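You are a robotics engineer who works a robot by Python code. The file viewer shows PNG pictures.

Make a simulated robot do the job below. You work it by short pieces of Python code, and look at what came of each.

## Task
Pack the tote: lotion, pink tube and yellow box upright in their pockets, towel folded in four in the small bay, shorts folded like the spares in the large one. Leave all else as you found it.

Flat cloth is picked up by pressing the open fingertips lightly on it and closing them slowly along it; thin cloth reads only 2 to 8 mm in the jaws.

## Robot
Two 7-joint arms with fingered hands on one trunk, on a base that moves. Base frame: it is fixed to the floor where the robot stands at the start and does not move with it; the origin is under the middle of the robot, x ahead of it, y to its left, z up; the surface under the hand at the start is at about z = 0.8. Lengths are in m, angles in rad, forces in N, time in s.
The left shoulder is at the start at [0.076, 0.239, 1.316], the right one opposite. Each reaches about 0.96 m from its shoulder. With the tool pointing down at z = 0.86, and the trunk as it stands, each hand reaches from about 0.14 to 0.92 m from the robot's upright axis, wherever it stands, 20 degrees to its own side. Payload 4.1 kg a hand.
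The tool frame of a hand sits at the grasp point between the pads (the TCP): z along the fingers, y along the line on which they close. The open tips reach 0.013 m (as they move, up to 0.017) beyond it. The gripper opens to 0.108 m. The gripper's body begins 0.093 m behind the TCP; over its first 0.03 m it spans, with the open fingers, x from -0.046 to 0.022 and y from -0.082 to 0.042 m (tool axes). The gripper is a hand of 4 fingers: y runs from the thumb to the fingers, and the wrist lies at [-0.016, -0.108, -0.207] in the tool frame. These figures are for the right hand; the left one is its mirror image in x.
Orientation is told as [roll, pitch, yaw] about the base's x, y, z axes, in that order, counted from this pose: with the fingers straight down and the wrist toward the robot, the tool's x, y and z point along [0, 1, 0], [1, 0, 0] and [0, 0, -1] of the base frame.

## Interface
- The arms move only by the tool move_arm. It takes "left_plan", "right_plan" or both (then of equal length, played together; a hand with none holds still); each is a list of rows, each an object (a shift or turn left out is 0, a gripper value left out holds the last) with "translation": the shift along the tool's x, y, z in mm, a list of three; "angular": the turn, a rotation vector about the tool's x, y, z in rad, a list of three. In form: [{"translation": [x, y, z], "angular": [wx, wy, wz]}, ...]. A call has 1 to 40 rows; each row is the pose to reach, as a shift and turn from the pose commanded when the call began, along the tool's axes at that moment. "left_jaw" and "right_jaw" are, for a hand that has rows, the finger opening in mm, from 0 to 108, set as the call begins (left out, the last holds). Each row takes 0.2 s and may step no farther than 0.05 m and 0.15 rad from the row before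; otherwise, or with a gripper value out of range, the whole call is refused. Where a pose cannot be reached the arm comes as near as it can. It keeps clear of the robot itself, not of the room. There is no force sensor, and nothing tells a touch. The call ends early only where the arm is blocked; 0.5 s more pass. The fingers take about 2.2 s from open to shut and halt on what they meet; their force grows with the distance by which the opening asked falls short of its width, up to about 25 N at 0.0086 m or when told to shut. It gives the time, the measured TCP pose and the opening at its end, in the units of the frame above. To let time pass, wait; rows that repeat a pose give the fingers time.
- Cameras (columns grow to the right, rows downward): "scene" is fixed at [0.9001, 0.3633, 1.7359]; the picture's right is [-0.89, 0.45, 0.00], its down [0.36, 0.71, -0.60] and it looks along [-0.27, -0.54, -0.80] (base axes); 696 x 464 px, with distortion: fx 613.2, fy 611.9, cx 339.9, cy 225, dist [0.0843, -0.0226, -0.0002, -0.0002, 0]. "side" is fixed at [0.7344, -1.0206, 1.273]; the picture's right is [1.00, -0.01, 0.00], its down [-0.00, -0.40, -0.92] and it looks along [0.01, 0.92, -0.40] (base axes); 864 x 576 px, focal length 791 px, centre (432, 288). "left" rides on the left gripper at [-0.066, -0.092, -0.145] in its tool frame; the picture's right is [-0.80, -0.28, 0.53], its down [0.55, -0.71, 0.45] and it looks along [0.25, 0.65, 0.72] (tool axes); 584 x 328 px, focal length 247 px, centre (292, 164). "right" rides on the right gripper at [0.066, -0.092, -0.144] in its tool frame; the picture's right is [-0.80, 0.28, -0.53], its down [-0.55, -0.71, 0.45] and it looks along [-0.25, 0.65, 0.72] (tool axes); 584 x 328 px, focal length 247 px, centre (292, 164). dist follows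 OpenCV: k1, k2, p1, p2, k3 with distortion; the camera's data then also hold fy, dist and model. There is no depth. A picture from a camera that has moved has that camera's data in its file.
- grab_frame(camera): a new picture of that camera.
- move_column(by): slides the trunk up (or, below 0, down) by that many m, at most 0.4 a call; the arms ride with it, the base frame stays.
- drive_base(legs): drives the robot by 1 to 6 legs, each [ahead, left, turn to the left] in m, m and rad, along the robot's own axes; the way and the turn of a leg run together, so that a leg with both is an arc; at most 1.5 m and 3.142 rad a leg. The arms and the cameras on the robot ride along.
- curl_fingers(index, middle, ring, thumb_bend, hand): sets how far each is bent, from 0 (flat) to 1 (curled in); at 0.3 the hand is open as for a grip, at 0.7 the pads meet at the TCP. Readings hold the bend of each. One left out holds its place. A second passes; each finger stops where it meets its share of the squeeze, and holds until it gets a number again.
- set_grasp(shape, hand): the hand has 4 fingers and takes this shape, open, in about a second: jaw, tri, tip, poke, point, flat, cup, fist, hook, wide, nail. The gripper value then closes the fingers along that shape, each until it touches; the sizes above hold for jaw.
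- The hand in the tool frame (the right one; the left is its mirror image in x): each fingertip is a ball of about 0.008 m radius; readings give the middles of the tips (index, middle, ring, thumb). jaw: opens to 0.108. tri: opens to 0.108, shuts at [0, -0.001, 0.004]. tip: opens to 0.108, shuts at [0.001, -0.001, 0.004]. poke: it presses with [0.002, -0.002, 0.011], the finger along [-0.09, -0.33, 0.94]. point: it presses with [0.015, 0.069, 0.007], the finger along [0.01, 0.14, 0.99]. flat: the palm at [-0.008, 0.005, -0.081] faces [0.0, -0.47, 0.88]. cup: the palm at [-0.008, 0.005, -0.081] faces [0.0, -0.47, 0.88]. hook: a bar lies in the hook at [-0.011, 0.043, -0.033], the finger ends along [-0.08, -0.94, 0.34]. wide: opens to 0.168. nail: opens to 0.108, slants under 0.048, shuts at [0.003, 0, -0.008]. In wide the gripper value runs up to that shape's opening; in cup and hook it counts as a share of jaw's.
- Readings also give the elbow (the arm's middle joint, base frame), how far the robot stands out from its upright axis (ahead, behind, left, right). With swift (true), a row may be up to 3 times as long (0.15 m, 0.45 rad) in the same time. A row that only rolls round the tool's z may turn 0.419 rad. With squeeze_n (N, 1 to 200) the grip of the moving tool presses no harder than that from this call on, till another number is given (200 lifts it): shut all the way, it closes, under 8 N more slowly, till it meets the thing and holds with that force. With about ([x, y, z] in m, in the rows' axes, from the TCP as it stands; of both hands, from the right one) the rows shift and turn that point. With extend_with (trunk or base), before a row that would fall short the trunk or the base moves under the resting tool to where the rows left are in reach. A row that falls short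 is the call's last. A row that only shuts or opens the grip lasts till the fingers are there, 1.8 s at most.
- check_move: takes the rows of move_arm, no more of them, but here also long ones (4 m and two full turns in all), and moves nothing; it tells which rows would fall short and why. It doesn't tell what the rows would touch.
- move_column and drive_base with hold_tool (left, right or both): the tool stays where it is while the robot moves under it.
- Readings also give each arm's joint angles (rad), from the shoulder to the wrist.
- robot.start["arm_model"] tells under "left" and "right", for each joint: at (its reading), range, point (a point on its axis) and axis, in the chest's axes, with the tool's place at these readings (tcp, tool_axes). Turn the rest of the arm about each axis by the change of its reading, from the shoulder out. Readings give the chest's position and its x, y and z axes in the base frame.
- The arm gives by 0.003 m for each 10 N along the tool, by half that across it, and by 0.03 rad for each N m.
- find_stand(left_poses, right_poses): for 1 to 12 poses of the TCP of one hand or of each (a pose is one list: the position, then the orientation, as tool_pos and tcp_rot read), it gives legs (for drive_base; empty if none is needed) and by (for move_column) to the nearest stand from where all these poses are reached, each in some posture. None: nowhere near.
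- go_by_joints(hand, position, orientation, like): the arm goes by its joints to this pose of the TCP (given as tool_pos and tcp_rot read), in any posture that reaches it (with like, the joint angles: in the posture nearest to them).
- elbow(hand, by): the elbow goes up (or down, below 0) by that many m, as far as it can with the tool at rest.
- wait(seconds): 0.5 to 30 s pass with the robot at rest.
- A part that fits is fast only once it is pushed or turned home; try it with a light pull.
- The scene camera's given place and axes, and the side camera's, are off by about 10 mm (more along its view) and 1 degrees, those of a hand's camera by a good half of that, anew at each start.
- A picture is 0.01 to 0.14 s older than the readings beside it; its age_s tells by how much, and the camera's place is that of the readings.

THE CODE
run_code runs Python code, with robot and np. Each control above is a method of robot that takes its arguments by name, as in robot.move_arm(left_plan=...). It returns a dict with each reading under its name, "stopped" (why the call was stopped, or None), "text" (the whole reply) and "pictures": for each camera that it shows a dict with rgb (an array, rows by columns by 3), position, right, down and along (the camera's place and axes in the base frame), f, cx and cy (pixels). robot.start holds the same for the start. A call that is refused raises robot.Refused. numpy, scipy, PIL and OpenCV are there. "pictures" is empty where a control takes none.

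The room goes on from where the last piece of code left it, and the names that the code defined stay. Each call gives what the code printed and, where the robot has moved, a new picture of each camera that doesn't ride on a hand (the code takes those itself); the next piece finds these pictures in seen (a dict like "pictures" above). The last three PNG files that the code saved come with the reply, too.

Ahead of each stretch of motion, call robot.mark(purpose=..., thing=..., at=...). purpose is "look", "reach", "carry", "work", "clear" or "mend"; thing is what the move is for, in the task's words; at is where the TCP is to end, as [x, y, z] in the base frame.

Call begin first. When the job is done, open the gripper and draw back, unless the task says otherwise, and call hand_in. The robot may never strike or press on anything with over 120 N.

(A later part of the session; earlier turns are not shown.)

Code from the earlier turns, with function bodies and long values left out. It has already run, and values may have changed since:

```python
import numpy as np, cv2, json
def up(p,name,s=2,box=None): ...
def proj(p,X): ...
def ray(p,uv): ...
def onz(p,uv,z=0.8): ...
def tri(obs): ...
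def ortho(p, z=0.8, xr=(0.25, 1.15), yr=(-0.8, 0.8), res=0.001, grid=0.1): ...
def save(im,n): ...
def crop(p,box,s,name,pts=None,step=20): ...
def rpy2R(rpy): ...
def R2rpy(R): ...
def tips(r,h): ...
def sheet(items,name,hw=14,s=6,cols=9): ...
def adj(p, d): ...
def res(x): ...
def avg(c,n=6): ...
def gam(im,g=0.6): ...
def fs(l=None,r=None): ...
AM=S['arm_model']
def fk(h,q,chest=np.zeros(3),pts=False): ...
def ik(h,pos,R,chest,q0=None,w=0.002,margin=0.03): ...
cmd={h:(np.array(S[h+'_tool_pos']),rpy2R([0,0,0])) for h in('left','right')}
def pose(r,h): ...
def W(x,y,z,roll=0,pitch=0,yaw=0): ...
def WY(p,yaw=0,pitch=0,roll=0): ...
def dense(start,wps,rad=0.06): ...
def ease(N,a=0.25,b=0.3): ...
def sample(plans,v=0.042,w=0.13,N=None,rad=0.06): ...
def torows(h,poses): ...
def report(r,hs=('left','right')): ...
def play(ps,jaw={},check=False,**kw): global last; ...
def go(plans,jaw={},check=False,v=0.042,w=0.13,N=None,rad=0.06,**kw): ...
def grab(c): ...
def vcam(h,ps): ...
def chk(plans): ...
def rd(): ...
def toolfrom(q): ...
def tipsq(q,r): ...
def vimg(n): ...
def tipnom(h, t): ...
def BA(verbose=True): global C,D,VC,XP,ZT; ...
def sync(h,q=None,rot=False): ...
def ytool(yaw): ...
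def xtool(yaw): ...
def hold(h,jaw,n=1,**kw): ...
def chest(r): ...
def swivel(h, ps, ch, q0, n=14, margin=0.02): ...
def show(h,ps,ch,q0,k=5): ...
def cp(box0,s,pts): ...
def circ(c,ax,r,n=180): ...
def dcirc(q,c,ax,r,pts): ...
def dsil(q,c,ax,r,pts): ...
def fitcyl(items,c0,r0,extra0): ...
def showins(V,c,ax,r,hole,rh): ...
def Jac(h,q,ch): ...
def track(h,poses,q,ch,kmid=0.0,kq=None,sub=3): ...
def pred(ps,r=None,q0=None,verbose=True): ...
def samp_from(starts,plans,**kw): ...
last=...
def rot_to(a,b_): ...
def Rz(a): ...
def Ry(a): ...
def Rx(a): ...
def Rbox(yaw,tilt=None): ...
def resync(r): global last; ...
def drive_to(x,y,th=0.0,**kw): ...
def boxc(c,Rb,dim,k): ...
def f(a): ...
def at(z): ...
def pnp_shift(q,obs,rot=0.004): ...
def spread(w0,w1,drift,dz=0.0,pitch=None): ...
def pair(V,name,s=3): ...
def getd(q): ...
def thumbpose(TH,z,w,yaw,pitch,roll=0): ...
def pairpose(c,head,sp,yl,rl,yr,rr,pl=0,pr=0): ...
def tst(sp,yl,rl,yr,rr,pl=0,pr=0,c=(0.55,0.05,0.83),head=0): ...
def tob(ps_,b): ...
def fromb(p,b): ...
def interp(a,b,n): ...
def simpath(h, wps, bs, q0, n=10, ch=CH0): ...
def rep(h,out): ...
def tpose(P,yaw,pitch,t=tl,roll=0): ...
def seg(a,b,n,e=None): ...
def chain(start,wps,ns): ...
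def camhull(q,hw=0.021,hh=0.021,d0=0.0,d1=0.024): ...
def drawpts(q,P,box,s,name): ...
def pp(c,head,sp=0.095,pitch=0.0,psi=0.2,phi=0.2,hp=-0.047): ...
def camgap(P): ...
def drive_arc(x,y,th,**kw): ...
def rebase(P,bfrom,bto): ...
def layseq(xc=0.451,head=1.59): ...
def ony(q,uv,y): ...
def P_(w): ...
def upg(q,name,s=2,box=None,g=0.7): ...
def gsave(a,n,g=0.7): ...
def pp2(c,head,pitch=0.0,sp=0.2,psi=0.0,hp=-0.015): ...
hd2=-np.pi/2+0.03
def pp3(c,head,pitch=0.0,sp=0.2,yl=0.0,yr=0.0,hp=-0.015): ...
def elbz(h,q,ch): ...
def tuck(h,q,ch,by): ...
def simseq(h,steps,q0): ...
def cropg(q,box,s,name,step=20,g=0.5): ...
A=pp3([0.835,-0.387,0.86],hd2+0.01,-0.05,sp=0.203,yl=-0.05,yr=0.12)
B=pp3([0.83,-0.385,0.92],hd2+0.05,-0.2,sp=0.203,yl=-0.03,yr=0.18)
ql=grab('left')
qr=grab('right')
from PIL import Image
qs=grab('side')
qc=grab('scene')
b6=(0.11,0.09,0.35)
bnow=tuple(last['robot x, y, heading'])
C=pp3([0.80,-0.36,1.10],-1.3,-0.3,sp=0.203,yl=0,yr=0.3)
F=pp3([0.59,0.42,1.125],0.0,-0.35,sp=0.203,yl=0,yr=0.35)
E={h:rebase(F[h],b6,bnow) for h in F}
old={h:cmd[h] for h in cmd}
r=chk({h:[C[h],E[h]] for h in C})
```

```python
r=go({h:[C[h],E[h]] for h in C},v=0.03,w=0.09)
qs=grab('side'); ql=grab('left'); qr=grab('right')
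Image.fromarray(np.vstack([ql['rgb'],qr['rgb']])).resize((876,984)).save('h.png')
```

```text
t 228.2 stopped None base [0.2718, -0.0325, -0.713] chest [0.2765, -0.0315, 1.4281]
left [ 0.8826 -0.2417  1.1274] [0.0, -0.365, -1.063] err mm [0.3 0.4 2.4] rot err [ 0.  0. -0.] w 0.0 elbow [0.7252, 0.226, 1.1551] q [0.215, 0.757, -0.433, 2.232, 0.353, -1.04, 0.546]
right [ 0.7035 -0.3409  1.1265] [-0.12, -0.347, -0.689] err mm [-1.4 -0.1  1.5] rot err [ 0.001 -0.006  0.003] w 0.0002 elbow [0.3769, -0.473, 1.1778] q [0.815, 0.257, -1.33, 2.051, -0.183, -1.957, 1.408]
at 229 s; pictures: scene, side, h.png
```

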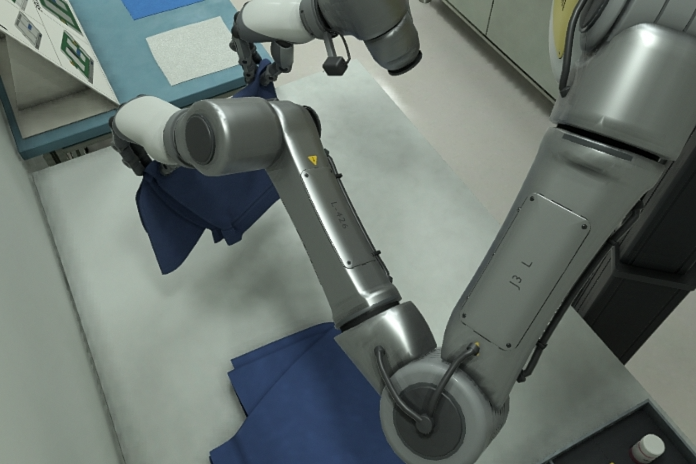

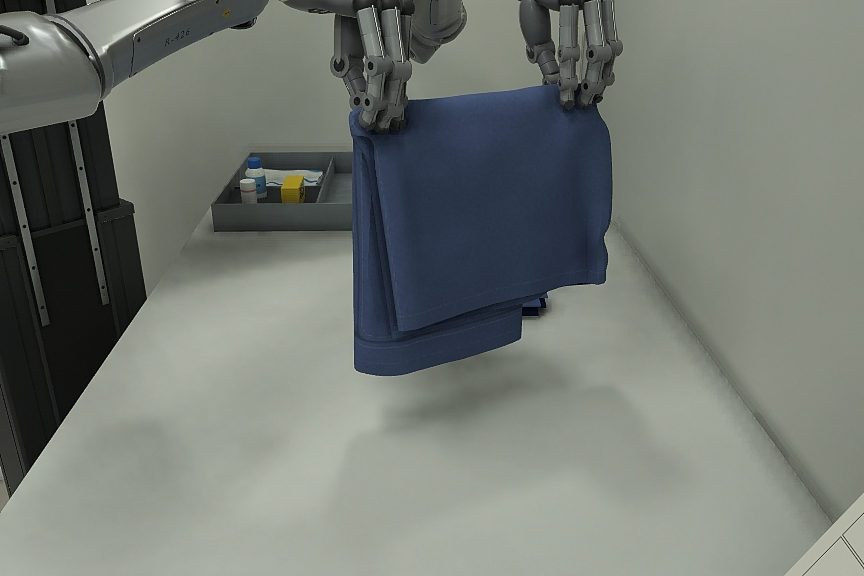

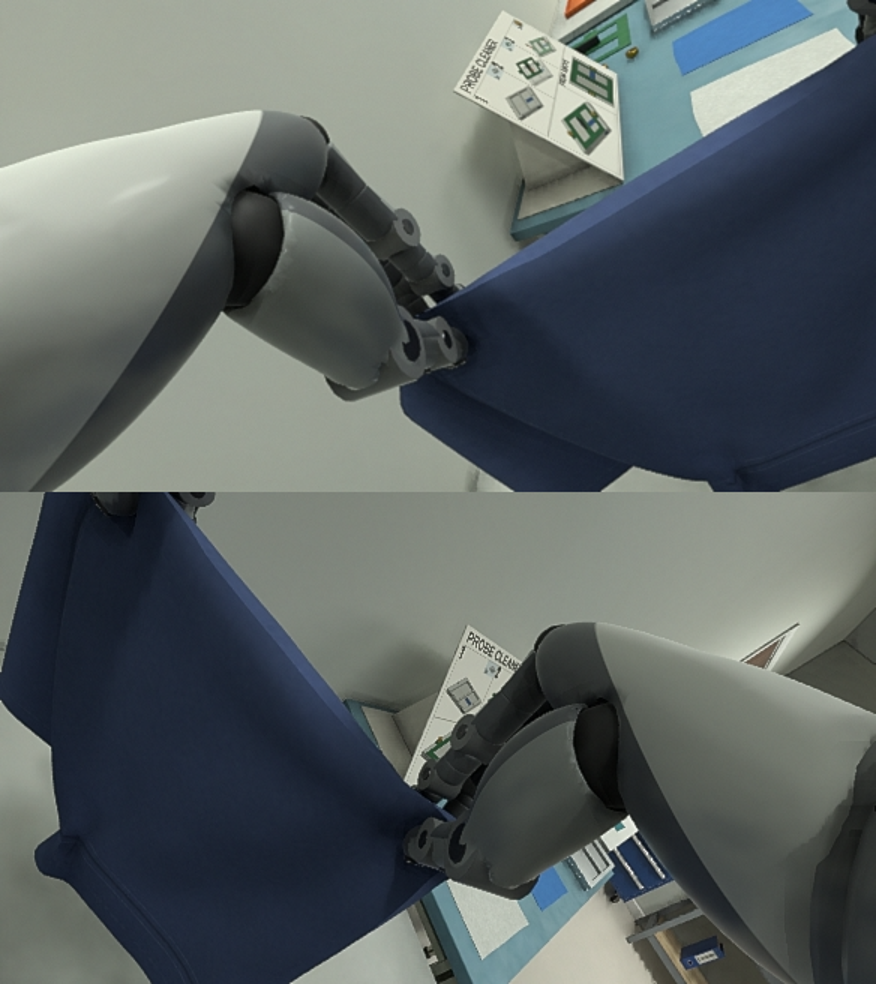

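```python
ch=np.array([0.003,0,last['chest position'][2]])
ql0=np.array(last['left_joint angles']); qr0=np.array(last['right_joint angles'])
for by in (0,-0.05,-0.08,-0.1,-0.12,-0.15):
    q=tuck('left',ql0,ch,by) if by else ql0
    e=elbz('left',q,ch); print(by,q.round(2),e.round(3),fromb(e,b6).round(3))
print(np.array(AM['left']['range']).round(2).T)
# hanging edge: intersect side rays with the vertical plane of the pair
cL=np.array(last['left_tool_pos']); cR=np.array(last['right_tool_pos']); cen=(cL+cR)/2
hd=-1.063; fw=np.array([np.cos(hd),np.sin(hd),0]); lf=np.array([-np.sin(hd),np.cos(hd),0])
def onplane(q,uv,p0,n):
    a=onz(q,uv,0.0); o=np.array(q['position']); d=a-o; t=((p0-o)@n)/(d@n); return o+t*d
for nm,uv,off in [('waist seam',(355,371),-0.02),('waist hip',(521,338),-0.02),('hem seam',(399,331),0.03),('hem hip',(606,282),0.03),('top seam',(350,115),0),('top hip',(608,115),0)]:
    p=onplane(qs,uv,cen+fw*off,fw); print(nm,p.round(3),'lat %.3f drop %.3f'%((p-cen)@lf,cen[2]-p[2]))
qc=grab('scene')
Image.fromarray(qc['rgb'][40:300,90:330]).resize((960,1040),Image.LANCZOS).save('b.png')
Image.fromarray(qs['rgb'][60:400,320:640]).resize((960,1020),Image.LANCZOS).save('a.png')
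```

```text
0 [ 0.22  0.76 -0.43  2.23  0.35 -1.04  0.55] [0.178 0.489 1.155] [0.109 0.611 1.155]
-0.05 [ 0.18  0.52 -0.26  2.24  0.39 -1.18  0.29] [0.17  0.422 1.104] [0.126 0.545 1.104]
-0.08 [ 0.18  0.32 -0.12  2.23  0.38 -1.31  0.07] [0.172 0.353 1.075] [0.151 0.481 1.075]
-0.1 [ 0.21  0.07  0.06  2.23  0.34 -1.44 -0.19] [0.185 0.263 1.062] [0.194 0.4   1.062]
-0.12 [ 0.21  0.07  0.06  2.23  0.34 -1.44 -0.19] [0.185 0.263 1.062] [0.194 0.4   1.062]
-0.15 [ 0.21  0.07  0.06  2.23  0.34 -1.44 -0.19] [0.185 0.263 1.062] [0.194 0.4   1.062]
[[-1.15 -0.4  -2.57  0.03 -2.86 -2.01 -3.  ]
 [ 2.97  2.57  2.57  2.51  2.86  2.01  3.  ]]
waist seam [ 0.662 -0.341  0.874] lat -0.139 drop 0.253
waist hip [ 0.839 -0.243  0.858] lat 0.064 drop 0.269
hem seam [ 0.708 -0.373  0.935] lat -0.114 drop 0.192
hem hip [ 0.926 -0.252  0.93 ] lat 0.135 drop 0.197
top seam [ 0.67  -0.36   1.132] lat -0.141 drop -0.005
top hip [ 0.919 -0.221  1.102] lat 0.144 drop 0.025
at 231 s; pictures: b.png, a.png
```

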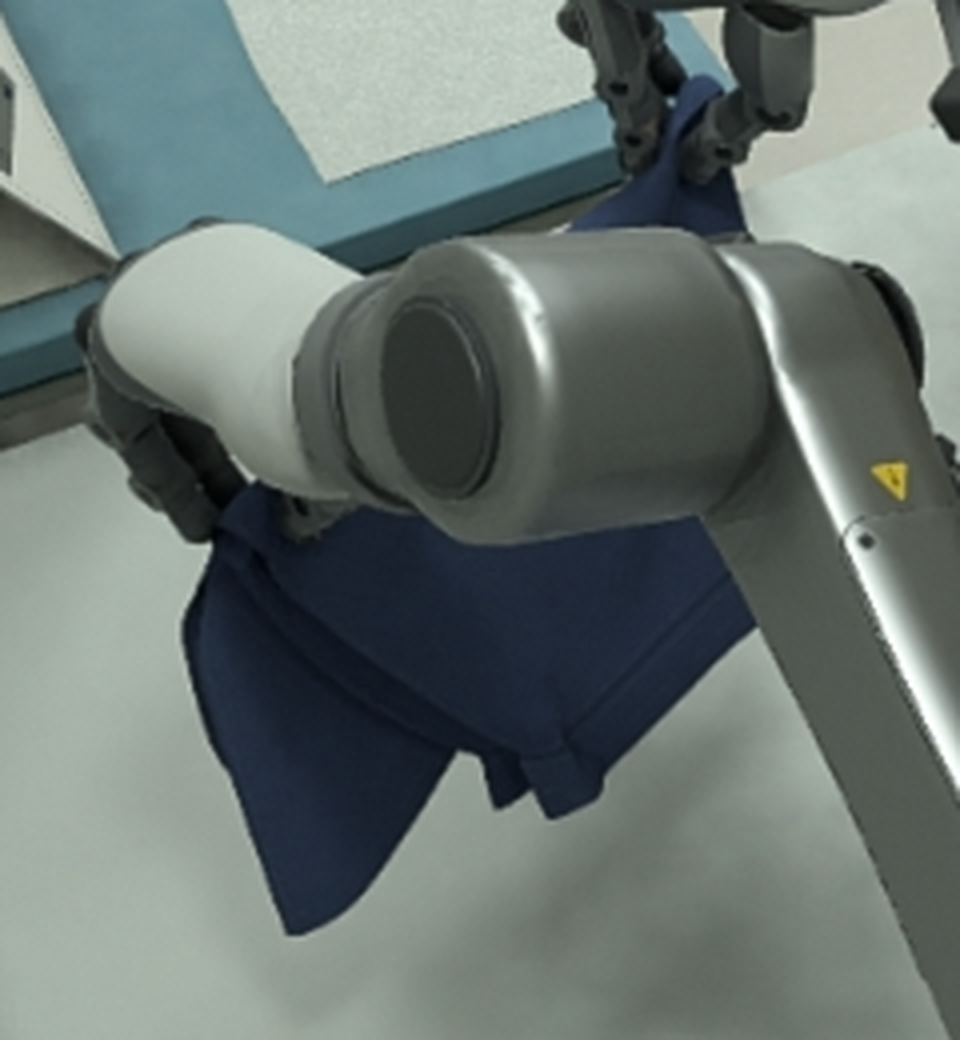

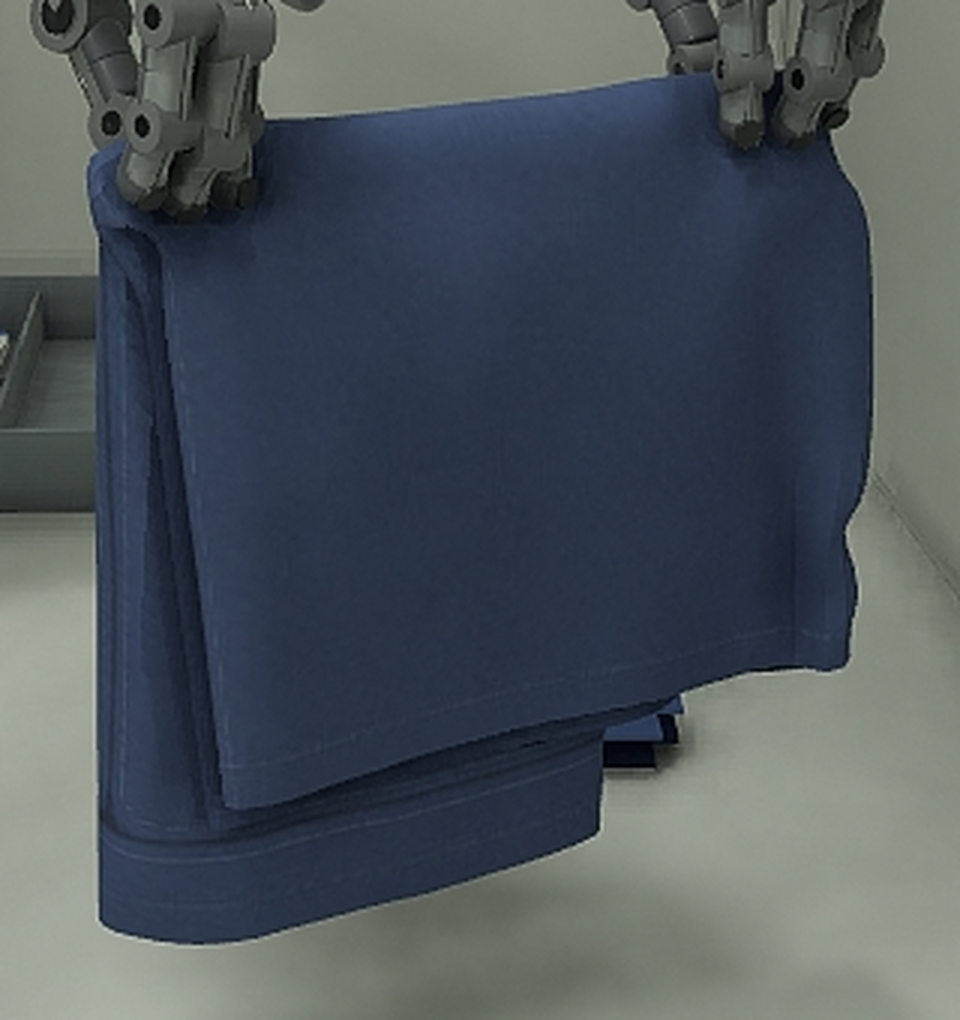

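```python
print(tri([(qc,(227.5,244.5)),(qs,(521,338))]))
print(tri([(qc,(214,242)),(qs,(521,338))]))
print(tri([(qc,(163,273.5)),(qs,(606,282))]))
# path of the hanging waist in the turn
bx,by_,bt=last['robot x, y, heading']
t=b6[2]-bt; d=(Rz(-bt)@np.array([b6[0]-bx,b6[1]-by_,0]))[:2]
Vm=np.array([[np.sin(t),-(1-np.cos(t))],[1-np.cos(t),np.sin(t)]])/t; al=np.linalg.solve(Vm,d)
locs={h:tob([cmd[h]],(bx,by_,bt))[0][0] for h in cmd}
for s in np.linspace(0.001,1,7):
    tt=t*s; V=np.array([[np.sin(tt),-(1-np.cos(tt))],[1-np.cos(tt),np.sin(tt)]])/t
    p=Rz(bt)[:2,:2]@(V@al)+[bx,by_]; b=(p[0],p[1],bt+tt)
    print(np.round(b,3),fromb(locs['left'],b).round(3),fromb(locs['right'],b).round(3))
k2=dict(sp=0.203,yl=0,yr=0.35)
for zc in (1.363,1.339):
  print('zc',zc)
  steps=[(F,b6,1.428),('tuck','left',-0.08),(pp3([0.59,0.42,1.125-(1.428-zc)],0.0,-0.35,**k2),b6,zc),
       (pp3([0.67,0.42,0.99],0.02,-0.3,**k2),b6,zc),(pp3([0.76,0.42,0.9],0.02,-0.25,sp=0.203,yl=0,yr=0.3),b6,zc),(pp3([0.84,0.42,0.825],0.02,-0.2,sp=0.203,yl=0,yr=0.25),b6,zc)]
  rep('left',simseq('left',steps,ql0)); rep('right',simseq('right',steps,qr0))
```

```text
(array([ 0.8277, -0.2544,  0.8649]), [array([-5.5,  1.5]), array([-8.7, -0.5])])
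(array([ 0.8366, -0.2648,  0.8697]), [array([ 0.4, -0.1]), array([0.6, 0. ])])
(array([ 0.933 , -0.2135,  0.9128]), [array([-1.5,  0.2]), array([-2. ,  0.2])])
[ 0.272 -0.032 -0.712] [ 0.882 -0.241  1.125] [ 0.705 -0.34   1.125]
[ 0.255 -0.001 -0.535] [ 0.893 -0.099  1.125] [ 0.736 -0.228  1.125]
[ 0.234  0.027 -0.358] [0.879 0.043 1.125] [ 0.747 -0.111  1.125]
[ 0.207  0.051 -0.181] [0.84  0.18  1.125] [0.737 0.005 1.125]
[ 0.177  0.07  -0.004] [0.777 0.308 1.125] [0.707 0.118 1.125]
[0.145 0.083 0.173] [0.693 0.423 1.125] [0.657 0.223 1.125]
[0.11 0.09 0.35] [0.59  0.522 1.125] [0.59  0.318 1.125]
zc 1.363
   left q [ 0.21  0.76 -0.43  2.22  0.36 -1.03  0.54] elb [0.107 0.611 1.155] err 0.0000 mar 0.28(4)
   left q [ 0.17  0.32 -0.11  2.23  0.39 -1.3   0.07] elb [0.149 0.482 1.075] err 0.0000 mar 9.00(1)
   left q [ 0.17  0.32 -0.11  2.23  0.39 -1.3   0.07] elb [0.149 0.482 1.01 ] err 0.0000 mar 0.29(4)
   left q [ 0.28  0.24 -0.18  1.88  0.3  -1.13  0.03] elb [0.199 0.463 1.014] err 0.0000 mar 0.32(4)
   left q [ 0.46  0.17 -0.22  1.37  0.29 -0.86 -0.02] elb [0.272 0.449 1.038] err 0.0000 mar 0.57(2)
   left q [ 0.79  0.1  -0.26  0.61  0.45 -0.48 -0.14] elb [0.383 0.433 1.116] err 0.0000 mar 0.50(2)
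   right q [ 0.82  0.25 -1.33  2.03 -0.17 -1.95  1.41] elb [ 0.547 -0.031  1.177] err 0.0000 mar 0.05(6)
   right q [ 0.82  0.25 -1.33  2.03 -0.17 -1.95  1.41] elb [ 0.547 -0.031  1.112] err 0.0000 mar 0.06(6)
   right q [ 0.79  0.35 -1.3   1.82 -0.1  -1.6   1.44] elb [ 0.558 -0.07   1.116] err 0.0000 mar 0.09(6)
   right q [ 0.8   0.33 -1.29  1.41 -0.07 -1.25  1.51] elb [ 0.556 -0.063  1.115] err 0.0000 mar 0.44(6)
   right q [ 0.85  0.19 -1.31  0.88  0.   -0.88  1.56] elb [ 0.546 -0.006  1.119] err 0.0000 mar 0.59(2)
zc 1.339
   left q [ 0.21  0.76 -0.43  2.22  0.36 -1.03  0.54] elb [0.107 0.611 1.155] err 0.0000 mar 0.28(4)
   left q [ 0.17  0.32 -0.11  2.23  0.39 -1.3   0.07] elb [0.149 0.482 1.075] err 0.0000 mar 9.00(1)
   left q [ 0.17  0.32 -0.11  2.23  0.39 -1.3   0.07] elb [0.149 0.482 0.986] err 0.0000 mar 0.29(4)
   left q [ 0.3   0.26 -0.17  1.93  0.31 -1.19  0.06] elb [0.207 0.471 0.995] err 0.0000 mar 0.32(4)
   left q [ 0.47  0.18 -0.22  1.43  0.29 -0.92  0.  ] elb [0.274 0.455 1.016] err 0.0000 mar 0.58(2)
   left q [ 0.75  0.11 -0.26  0.75  0.39 -0.58 -0.08] elb [0.371 0.438 1.081] err 0.0000 mar 0.51(2)
   right q [ 0.82  0.25 -1.33  2.03 -0.17 -1.95  1.41] elb [ 0.547 -0.031  1.177] err 0.0000 mar 0.05(6)
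   right q [ 0.82  0.25 -1.33  2.03 -0.17 -1.95  1.41] elb [ 0.547 -0.031  1.088] err 0.0000 mar 0.06(6)
   right q [ 0.81  0.35 -1.27  1.86 -0.08 -1.65  1.41] elb [ 0.563 -0.067  1.099] err 0.0000 mar 0.09(6)
   right q [ 0.81  0.35 -1.26  1.48 -0.04 -1.3   1.47] elb [ 0.561 -0.065  1.096] err 0.0000 mar 0.39(6)
   right q [ 0.86  0.23 -1.28  0.98  0.02 -0.95  1.51] elb [ 0.554 -0.017  1.1  ] err 0.0000 mar 0.63(2)
at 231 s; pictures: none, as the robot has not moved
```

```python
robot.mark(purpose='carry',thing='shorts',at=[0.59,0.42,1.125])
r=robot.elbow(hand='left',by=-0.08); last=r; report(r); print(r['stands out'])
e=tob([(np.array(r['left_elbow']),np.eye(3))],tuple(r['robot x, y, heading']))[0][0]; print(e,fromb(e,b6))
```

```text
t 232.2 stopped None base [0.2718, -0.0325, -0.713] chest [0.2759, -0.0324, 1.4289]
left [ 0.8825 -0.2417  1.1272] [0.001, -0.364, -1.064] err mm [0.2 0.4 2.2] rot err [ 0.001 -0.    -0.001] w 0.0 elbow [0.6385, 0.1352, 1.0798] q [0.175, 0.349, -0.136, 2.236, 0.387, -1.288, 0.101]
right [ 0.7034 -0.341   1.1262] [-0.121, -0.345, -0.689] err mm [-1.5 -0.2  1.2] rot err [ 0.002 -0.004  0.003] w 0.0002 elbow [0.3758, -0.473, 1.1806] q [0.815, 0.255, -1.328, 2.049, -0.183, -1.958, 1.408]
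[0.639, 0.289, 0.433, 0.331]
[0.1677 0.3667 1.0798] [0.1418 0.492  1.0798]
at 232 s; pictures: scene, side
```

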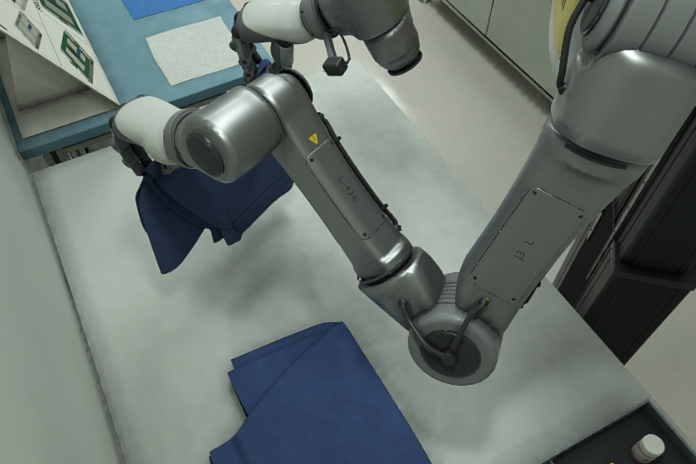

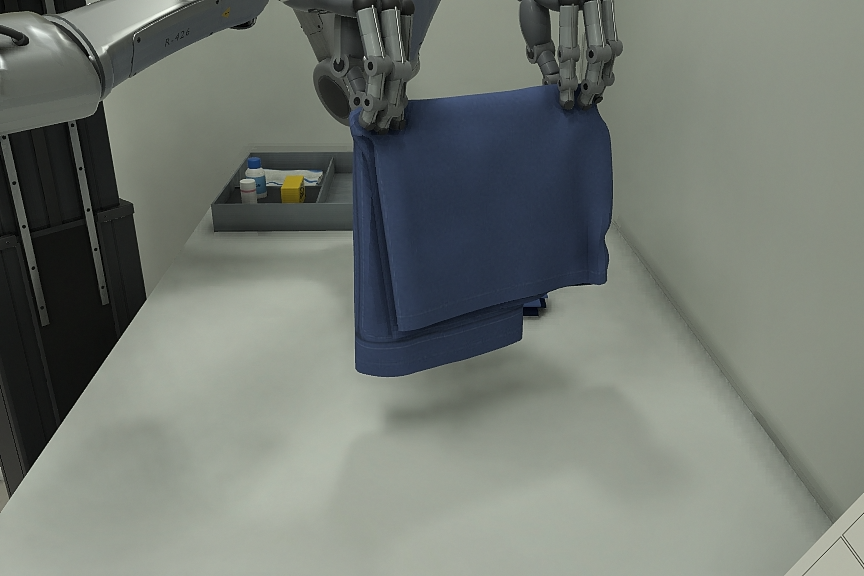

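```python
r=drive_arc(*b6); print(r['text'].split('\n')[0:3])
qs=grab('side'); ql=grab('left'); qr=grab('right'); qc=grab('scene')
Image.fromarray(np.vstack([ql['rgb'],qr['rgb']])).resize((876,984)).save('h.png')
```

```text
t 235.9 stopped None base [0.112, 0.0927, 0.331] chest [0.1145, 0.0953, 1.429]
left [0.6001 0.5153 1.1272] [0.0, -0.364, -0.021] err mm [0. 0. 0.] rot err [0. 0. 0.] w 0.0 elbow [0.1512, 0.4943, 1.0792] q [0.175, 0.351, -0.138, 2.236, 0.386, -1.288, 0.103]
right [0.5958 0.3114 1.1264] [-0.119, -0.347, 0.355] err mm [0. 0. 0.] rot err [0. 0. 0.] w 0.0002 elbow [0.5454, -0.0402, 1.1778] q [0.815, 0.257, -1.328, 2.049, -0.183, -1.957, 1.408]
[0.639, 0.289, 0.434, 0.331]
['t: 235.9', 'left_tool_pos: [0.6001, 0.5153, 1.1272]', 'left_tcp_rot: [0.0, -0.364, -0.021]']
at 237 s; pictures: scene, side, h.png
```

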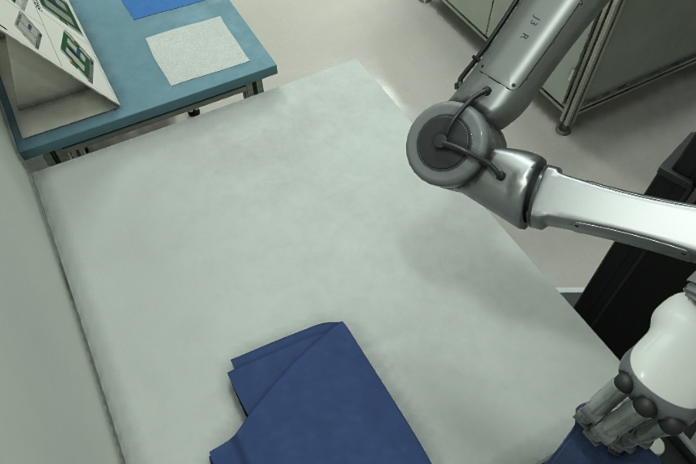

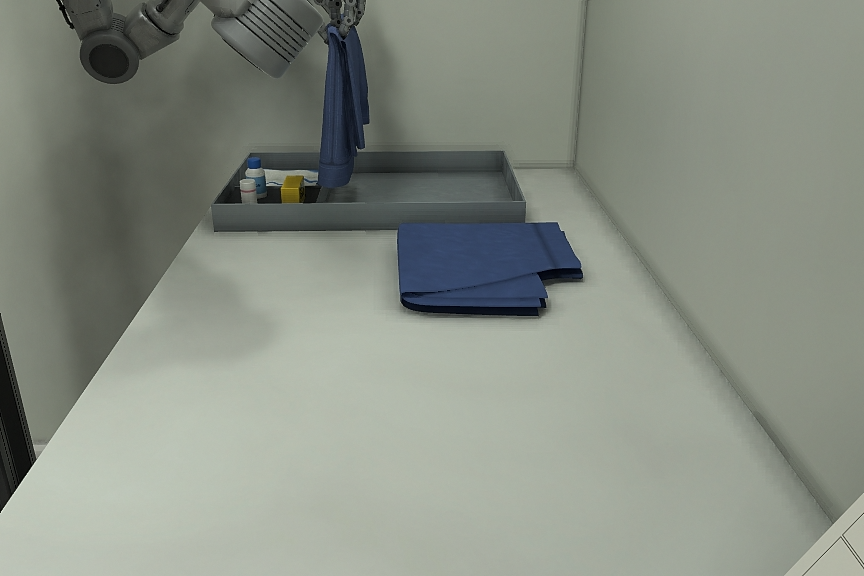

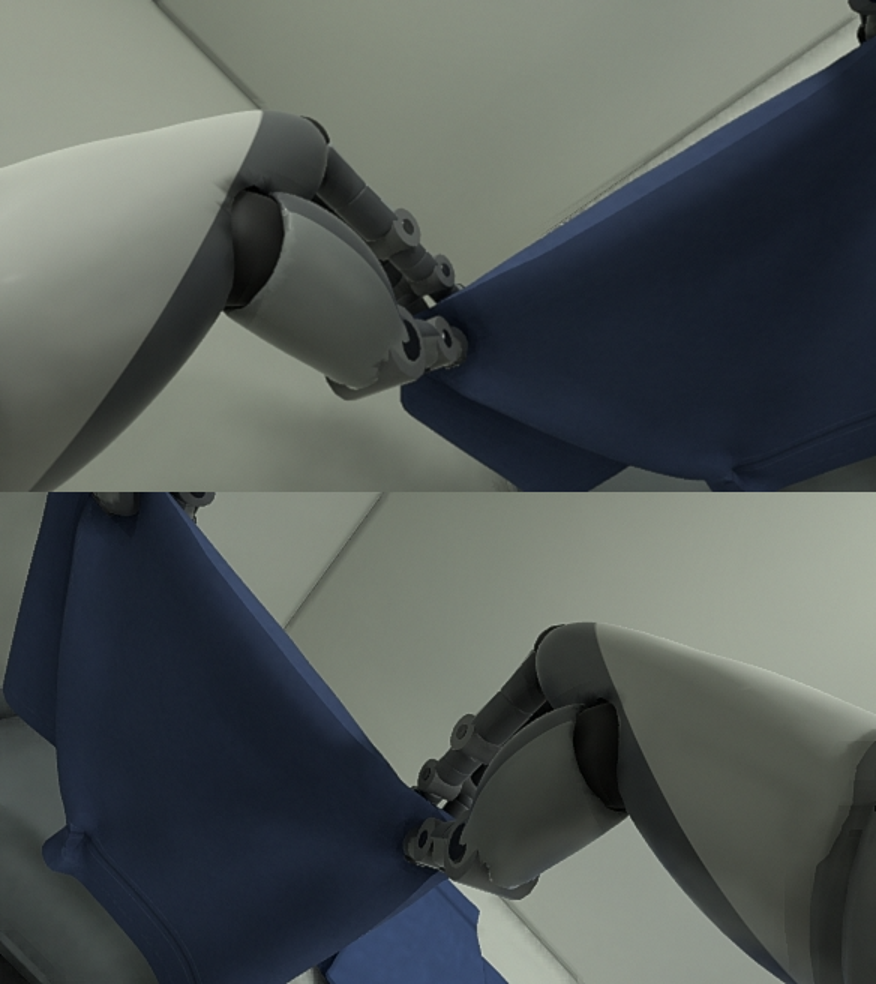

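```python
Image.fromarray(qs['rgb'][0:260,190:560]).resize((1480,1040),Image.LANCZOS).save('a.png')
for nm,uv in [('near-left rim',(211,205)),('near-right rim',(526,202)),('far-left rim',(249,152)),('far-right rim',(504,151))]:
    print(nm,onz(qs,uv,0.848).round(3))
for nm,uv in [('near-left foot',(214,232)),('near-right foot',(526,222))]:
    print(nm,onz(qs,uv,0.800).round(3))
for nm,uv,y in [('waist seam back',(318,183),0.28),('waist bottom',(332,188),0.30),('waist front',(353,176),0.33),('leg1',(364,148),0.3),('leg2',(369,123),0.55)]:
    print(nm,ony(qs,uv,y).round(3))
Image.fromarray(qr['rgb']).resize((1752,984),Image.LANCZOS).save('b.png')
```

```text
near-left rim [0.369 0.264 0.848]
near-right rim [0.906 0.274 0.848]
far-left rim [0.363 0.618 0.848]
far-right rim [0.901 0.619 0.848]
near-left foot [0.37  0.262 0.8  ]
near-right foot [0.913 0.307 0.8  ]
waist seam back [0.551 0.28  0.881]
waist bottom [0.572 0.3   0.866]
waist front [0.606 0.33  0.879]
leg1 [0.63  0.3   0.936]
leg2 [0.622 0.55  0.924]
at 237 s; pictures: a.png, b.png
```

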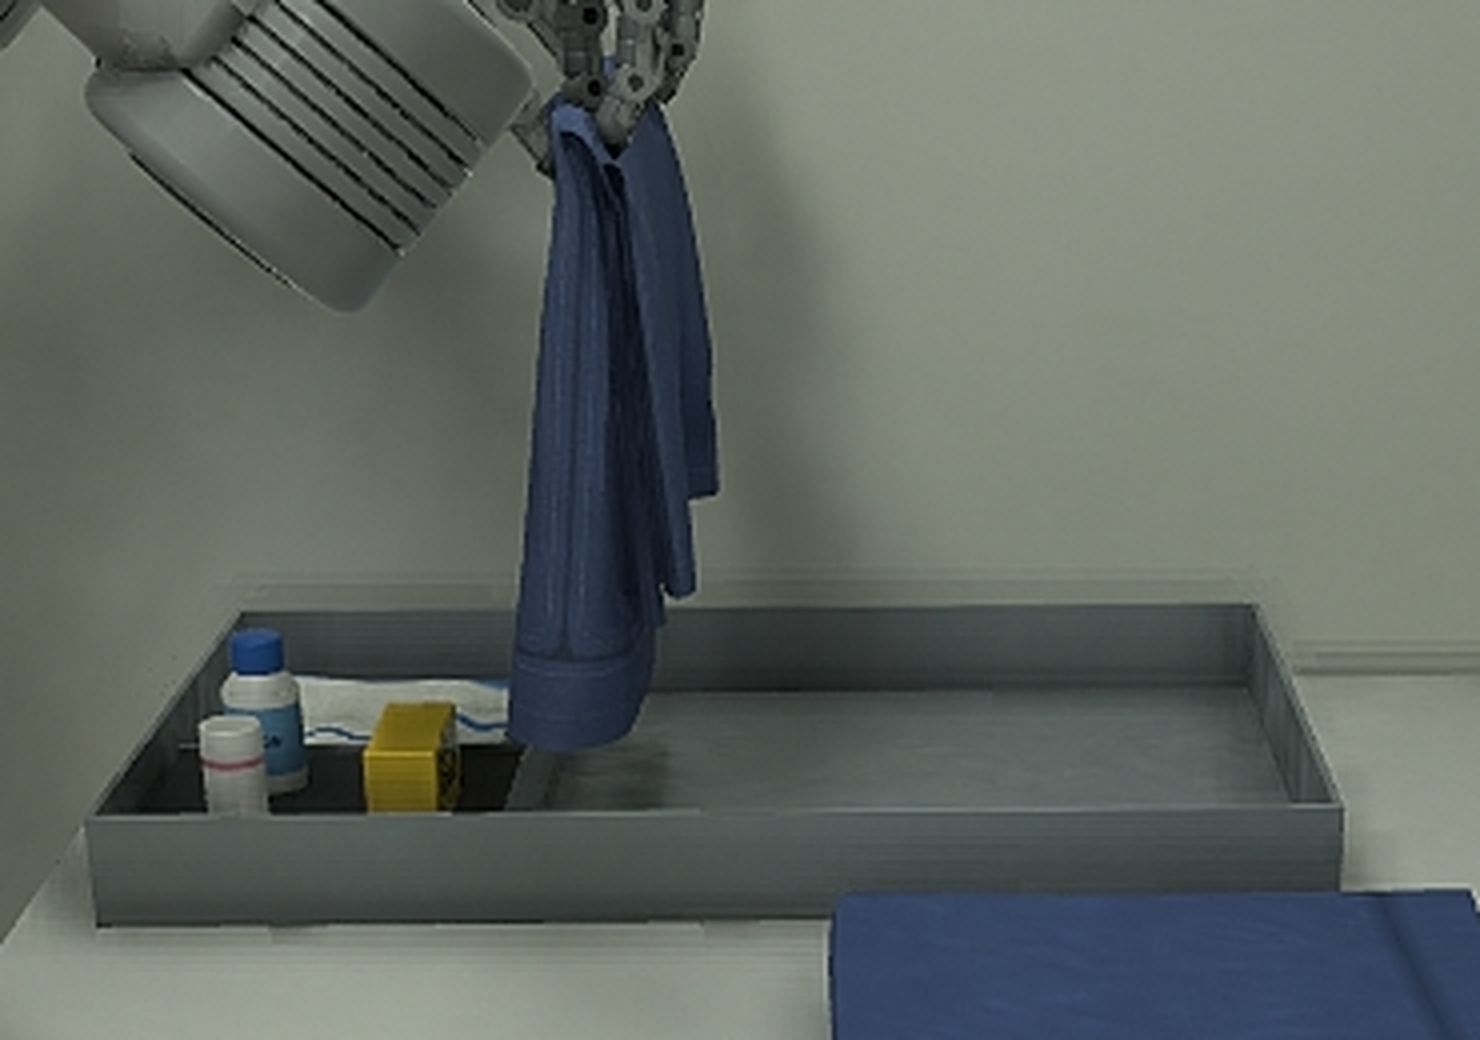

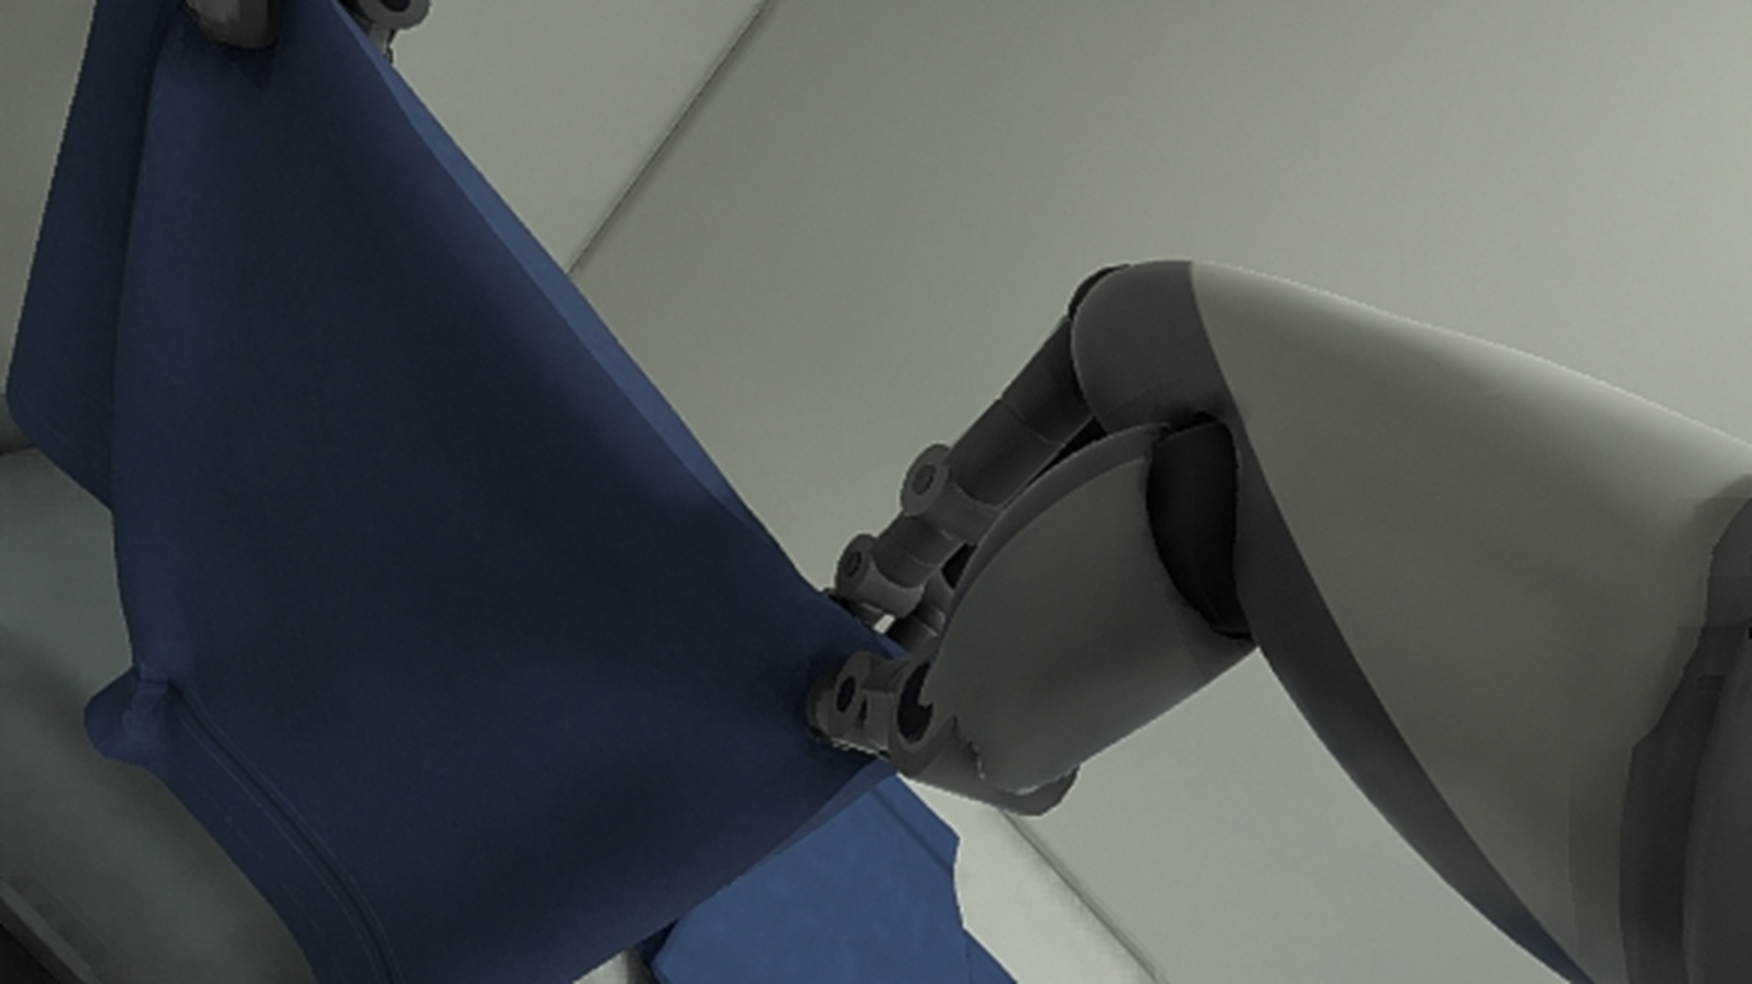

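```python
yc=0.432; hdl=0.015
def LP(x,z,pitch,yr): return pp3([x,yc,z],hdl,pitch,sp=0.203,yl=0,yr=yr)
way=[LP(0.598,1.10,-0.35,0.35),LP(0.60,1.07,-0.3,0.35),LP(0.66,1.005,-0.2,0.3),LP(0.76,0.92,-0.2,0.3),LP(0.865,0.845,-0.3,0.25)]
r=chk({h:[w[h] for w in way] for h in ('left','right')})
print([round(camgap(w),3) for w in way])
print(last['trunk travel left (down, up)'])
```

```text
left hand would fall short: row 5 (row 5: the arm is stretched; short by 0.026 m and 0.017 rad; the last pose is in reach with the trunk moved by -0.15 m; with extend_with the robot looks for a place from which the rows are in reach)
[np.float64(0.068), np.float64(0.068), np.float64(0.061), np.float64(0.061), np.float64(0.055)]
[-0.936, 0.004]
at 238 s; pictures: scene, side
```

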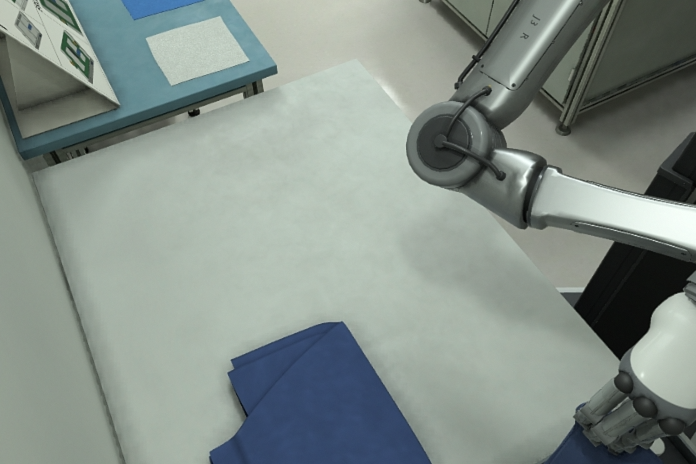

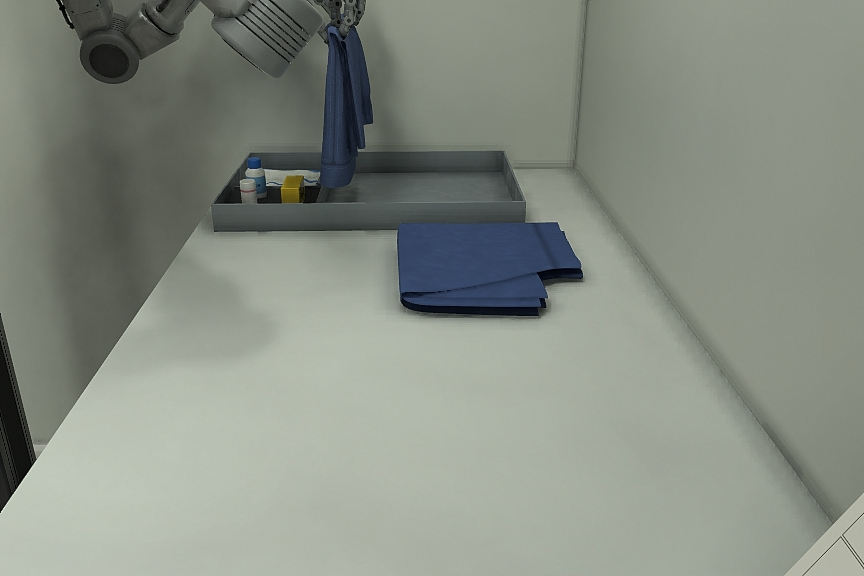

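```python
robot.mark(purpose='carry',thing='shorts',at=[0.6,0.432,1.065])
A=LP(0.600,1.127,-0.35,0.35)
r=go({h:[A[h]] for h in A},N=4)
r=robot.move_column(by=-0.06); resync(r)
qs=grab('side'); ql=grab('left'); qr=grab('right')
Image.fromarray(qs['rgb'][0:260,190:560]).resize((1480,1040),Image.LANCZOS).save('a.png')
Image.fromarray(np.vstack([ql['rgb'],qr['rgb']])).resize((876,984)).save('h.png')
```

```text
t 239.7 stopped None base [0.1121, 0.0926, 0.331] chest [0.1148, 0.0952, 1.429]
left [0.5991 0.5321 1.1269] [0.0, -0.366, 0.017] err mm [ 0.6 -1.4 -0.1] rot err [ 0.    -0.001  0.002] w 0.0 elbow [0.1502, 0.4982, 1.0786] q [0.171, 0.361, -0.11, 2.222, 0.384, -1.278, 0.108]
right [0.6018 0.3295 1.128 ] [-0.122, -0.341, 0.384] err mm [ 0.3 -1.   1. ] rot err [ 0.002  0.003 -0.003] w 0.0002 elbow [0.5492, -0.0275, 1.1817] q [0.836, 0.234, -1.314, 2.002, -0.159, -1.915, 1.393]
t 241.2 stopped None base [0.1121, 0.0926, 0.331] chest [0.1144, 0.0963, 1.3689]
left [0.5981 0.5317 1.0671] [0.0, -0.366, 0.017] err mm [0. 0. 0.] rot err [0. 0. 0.] w 0.0 elbow [0.1495, 0.4962, 1.0201] q [0.173, 0.361, -0.112, 2.22, 0.384, -1.278, 0.11]
right [0.6009 0.3301 1.0661] [-0.122, -0.341, 0.384] err mm [0. 0. 0.] rot err [0. 0. 0.] w 0.0002 elbow [0.5482, -0.0295, 1.1232] q [0.841, 0.236, -1.319, 2.004, -0.155, -1.916, 1.4]
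[0.643, 0.289, 0.439, 0.325]
at 241 s; pictures: scene, side, a.png, h.png
```

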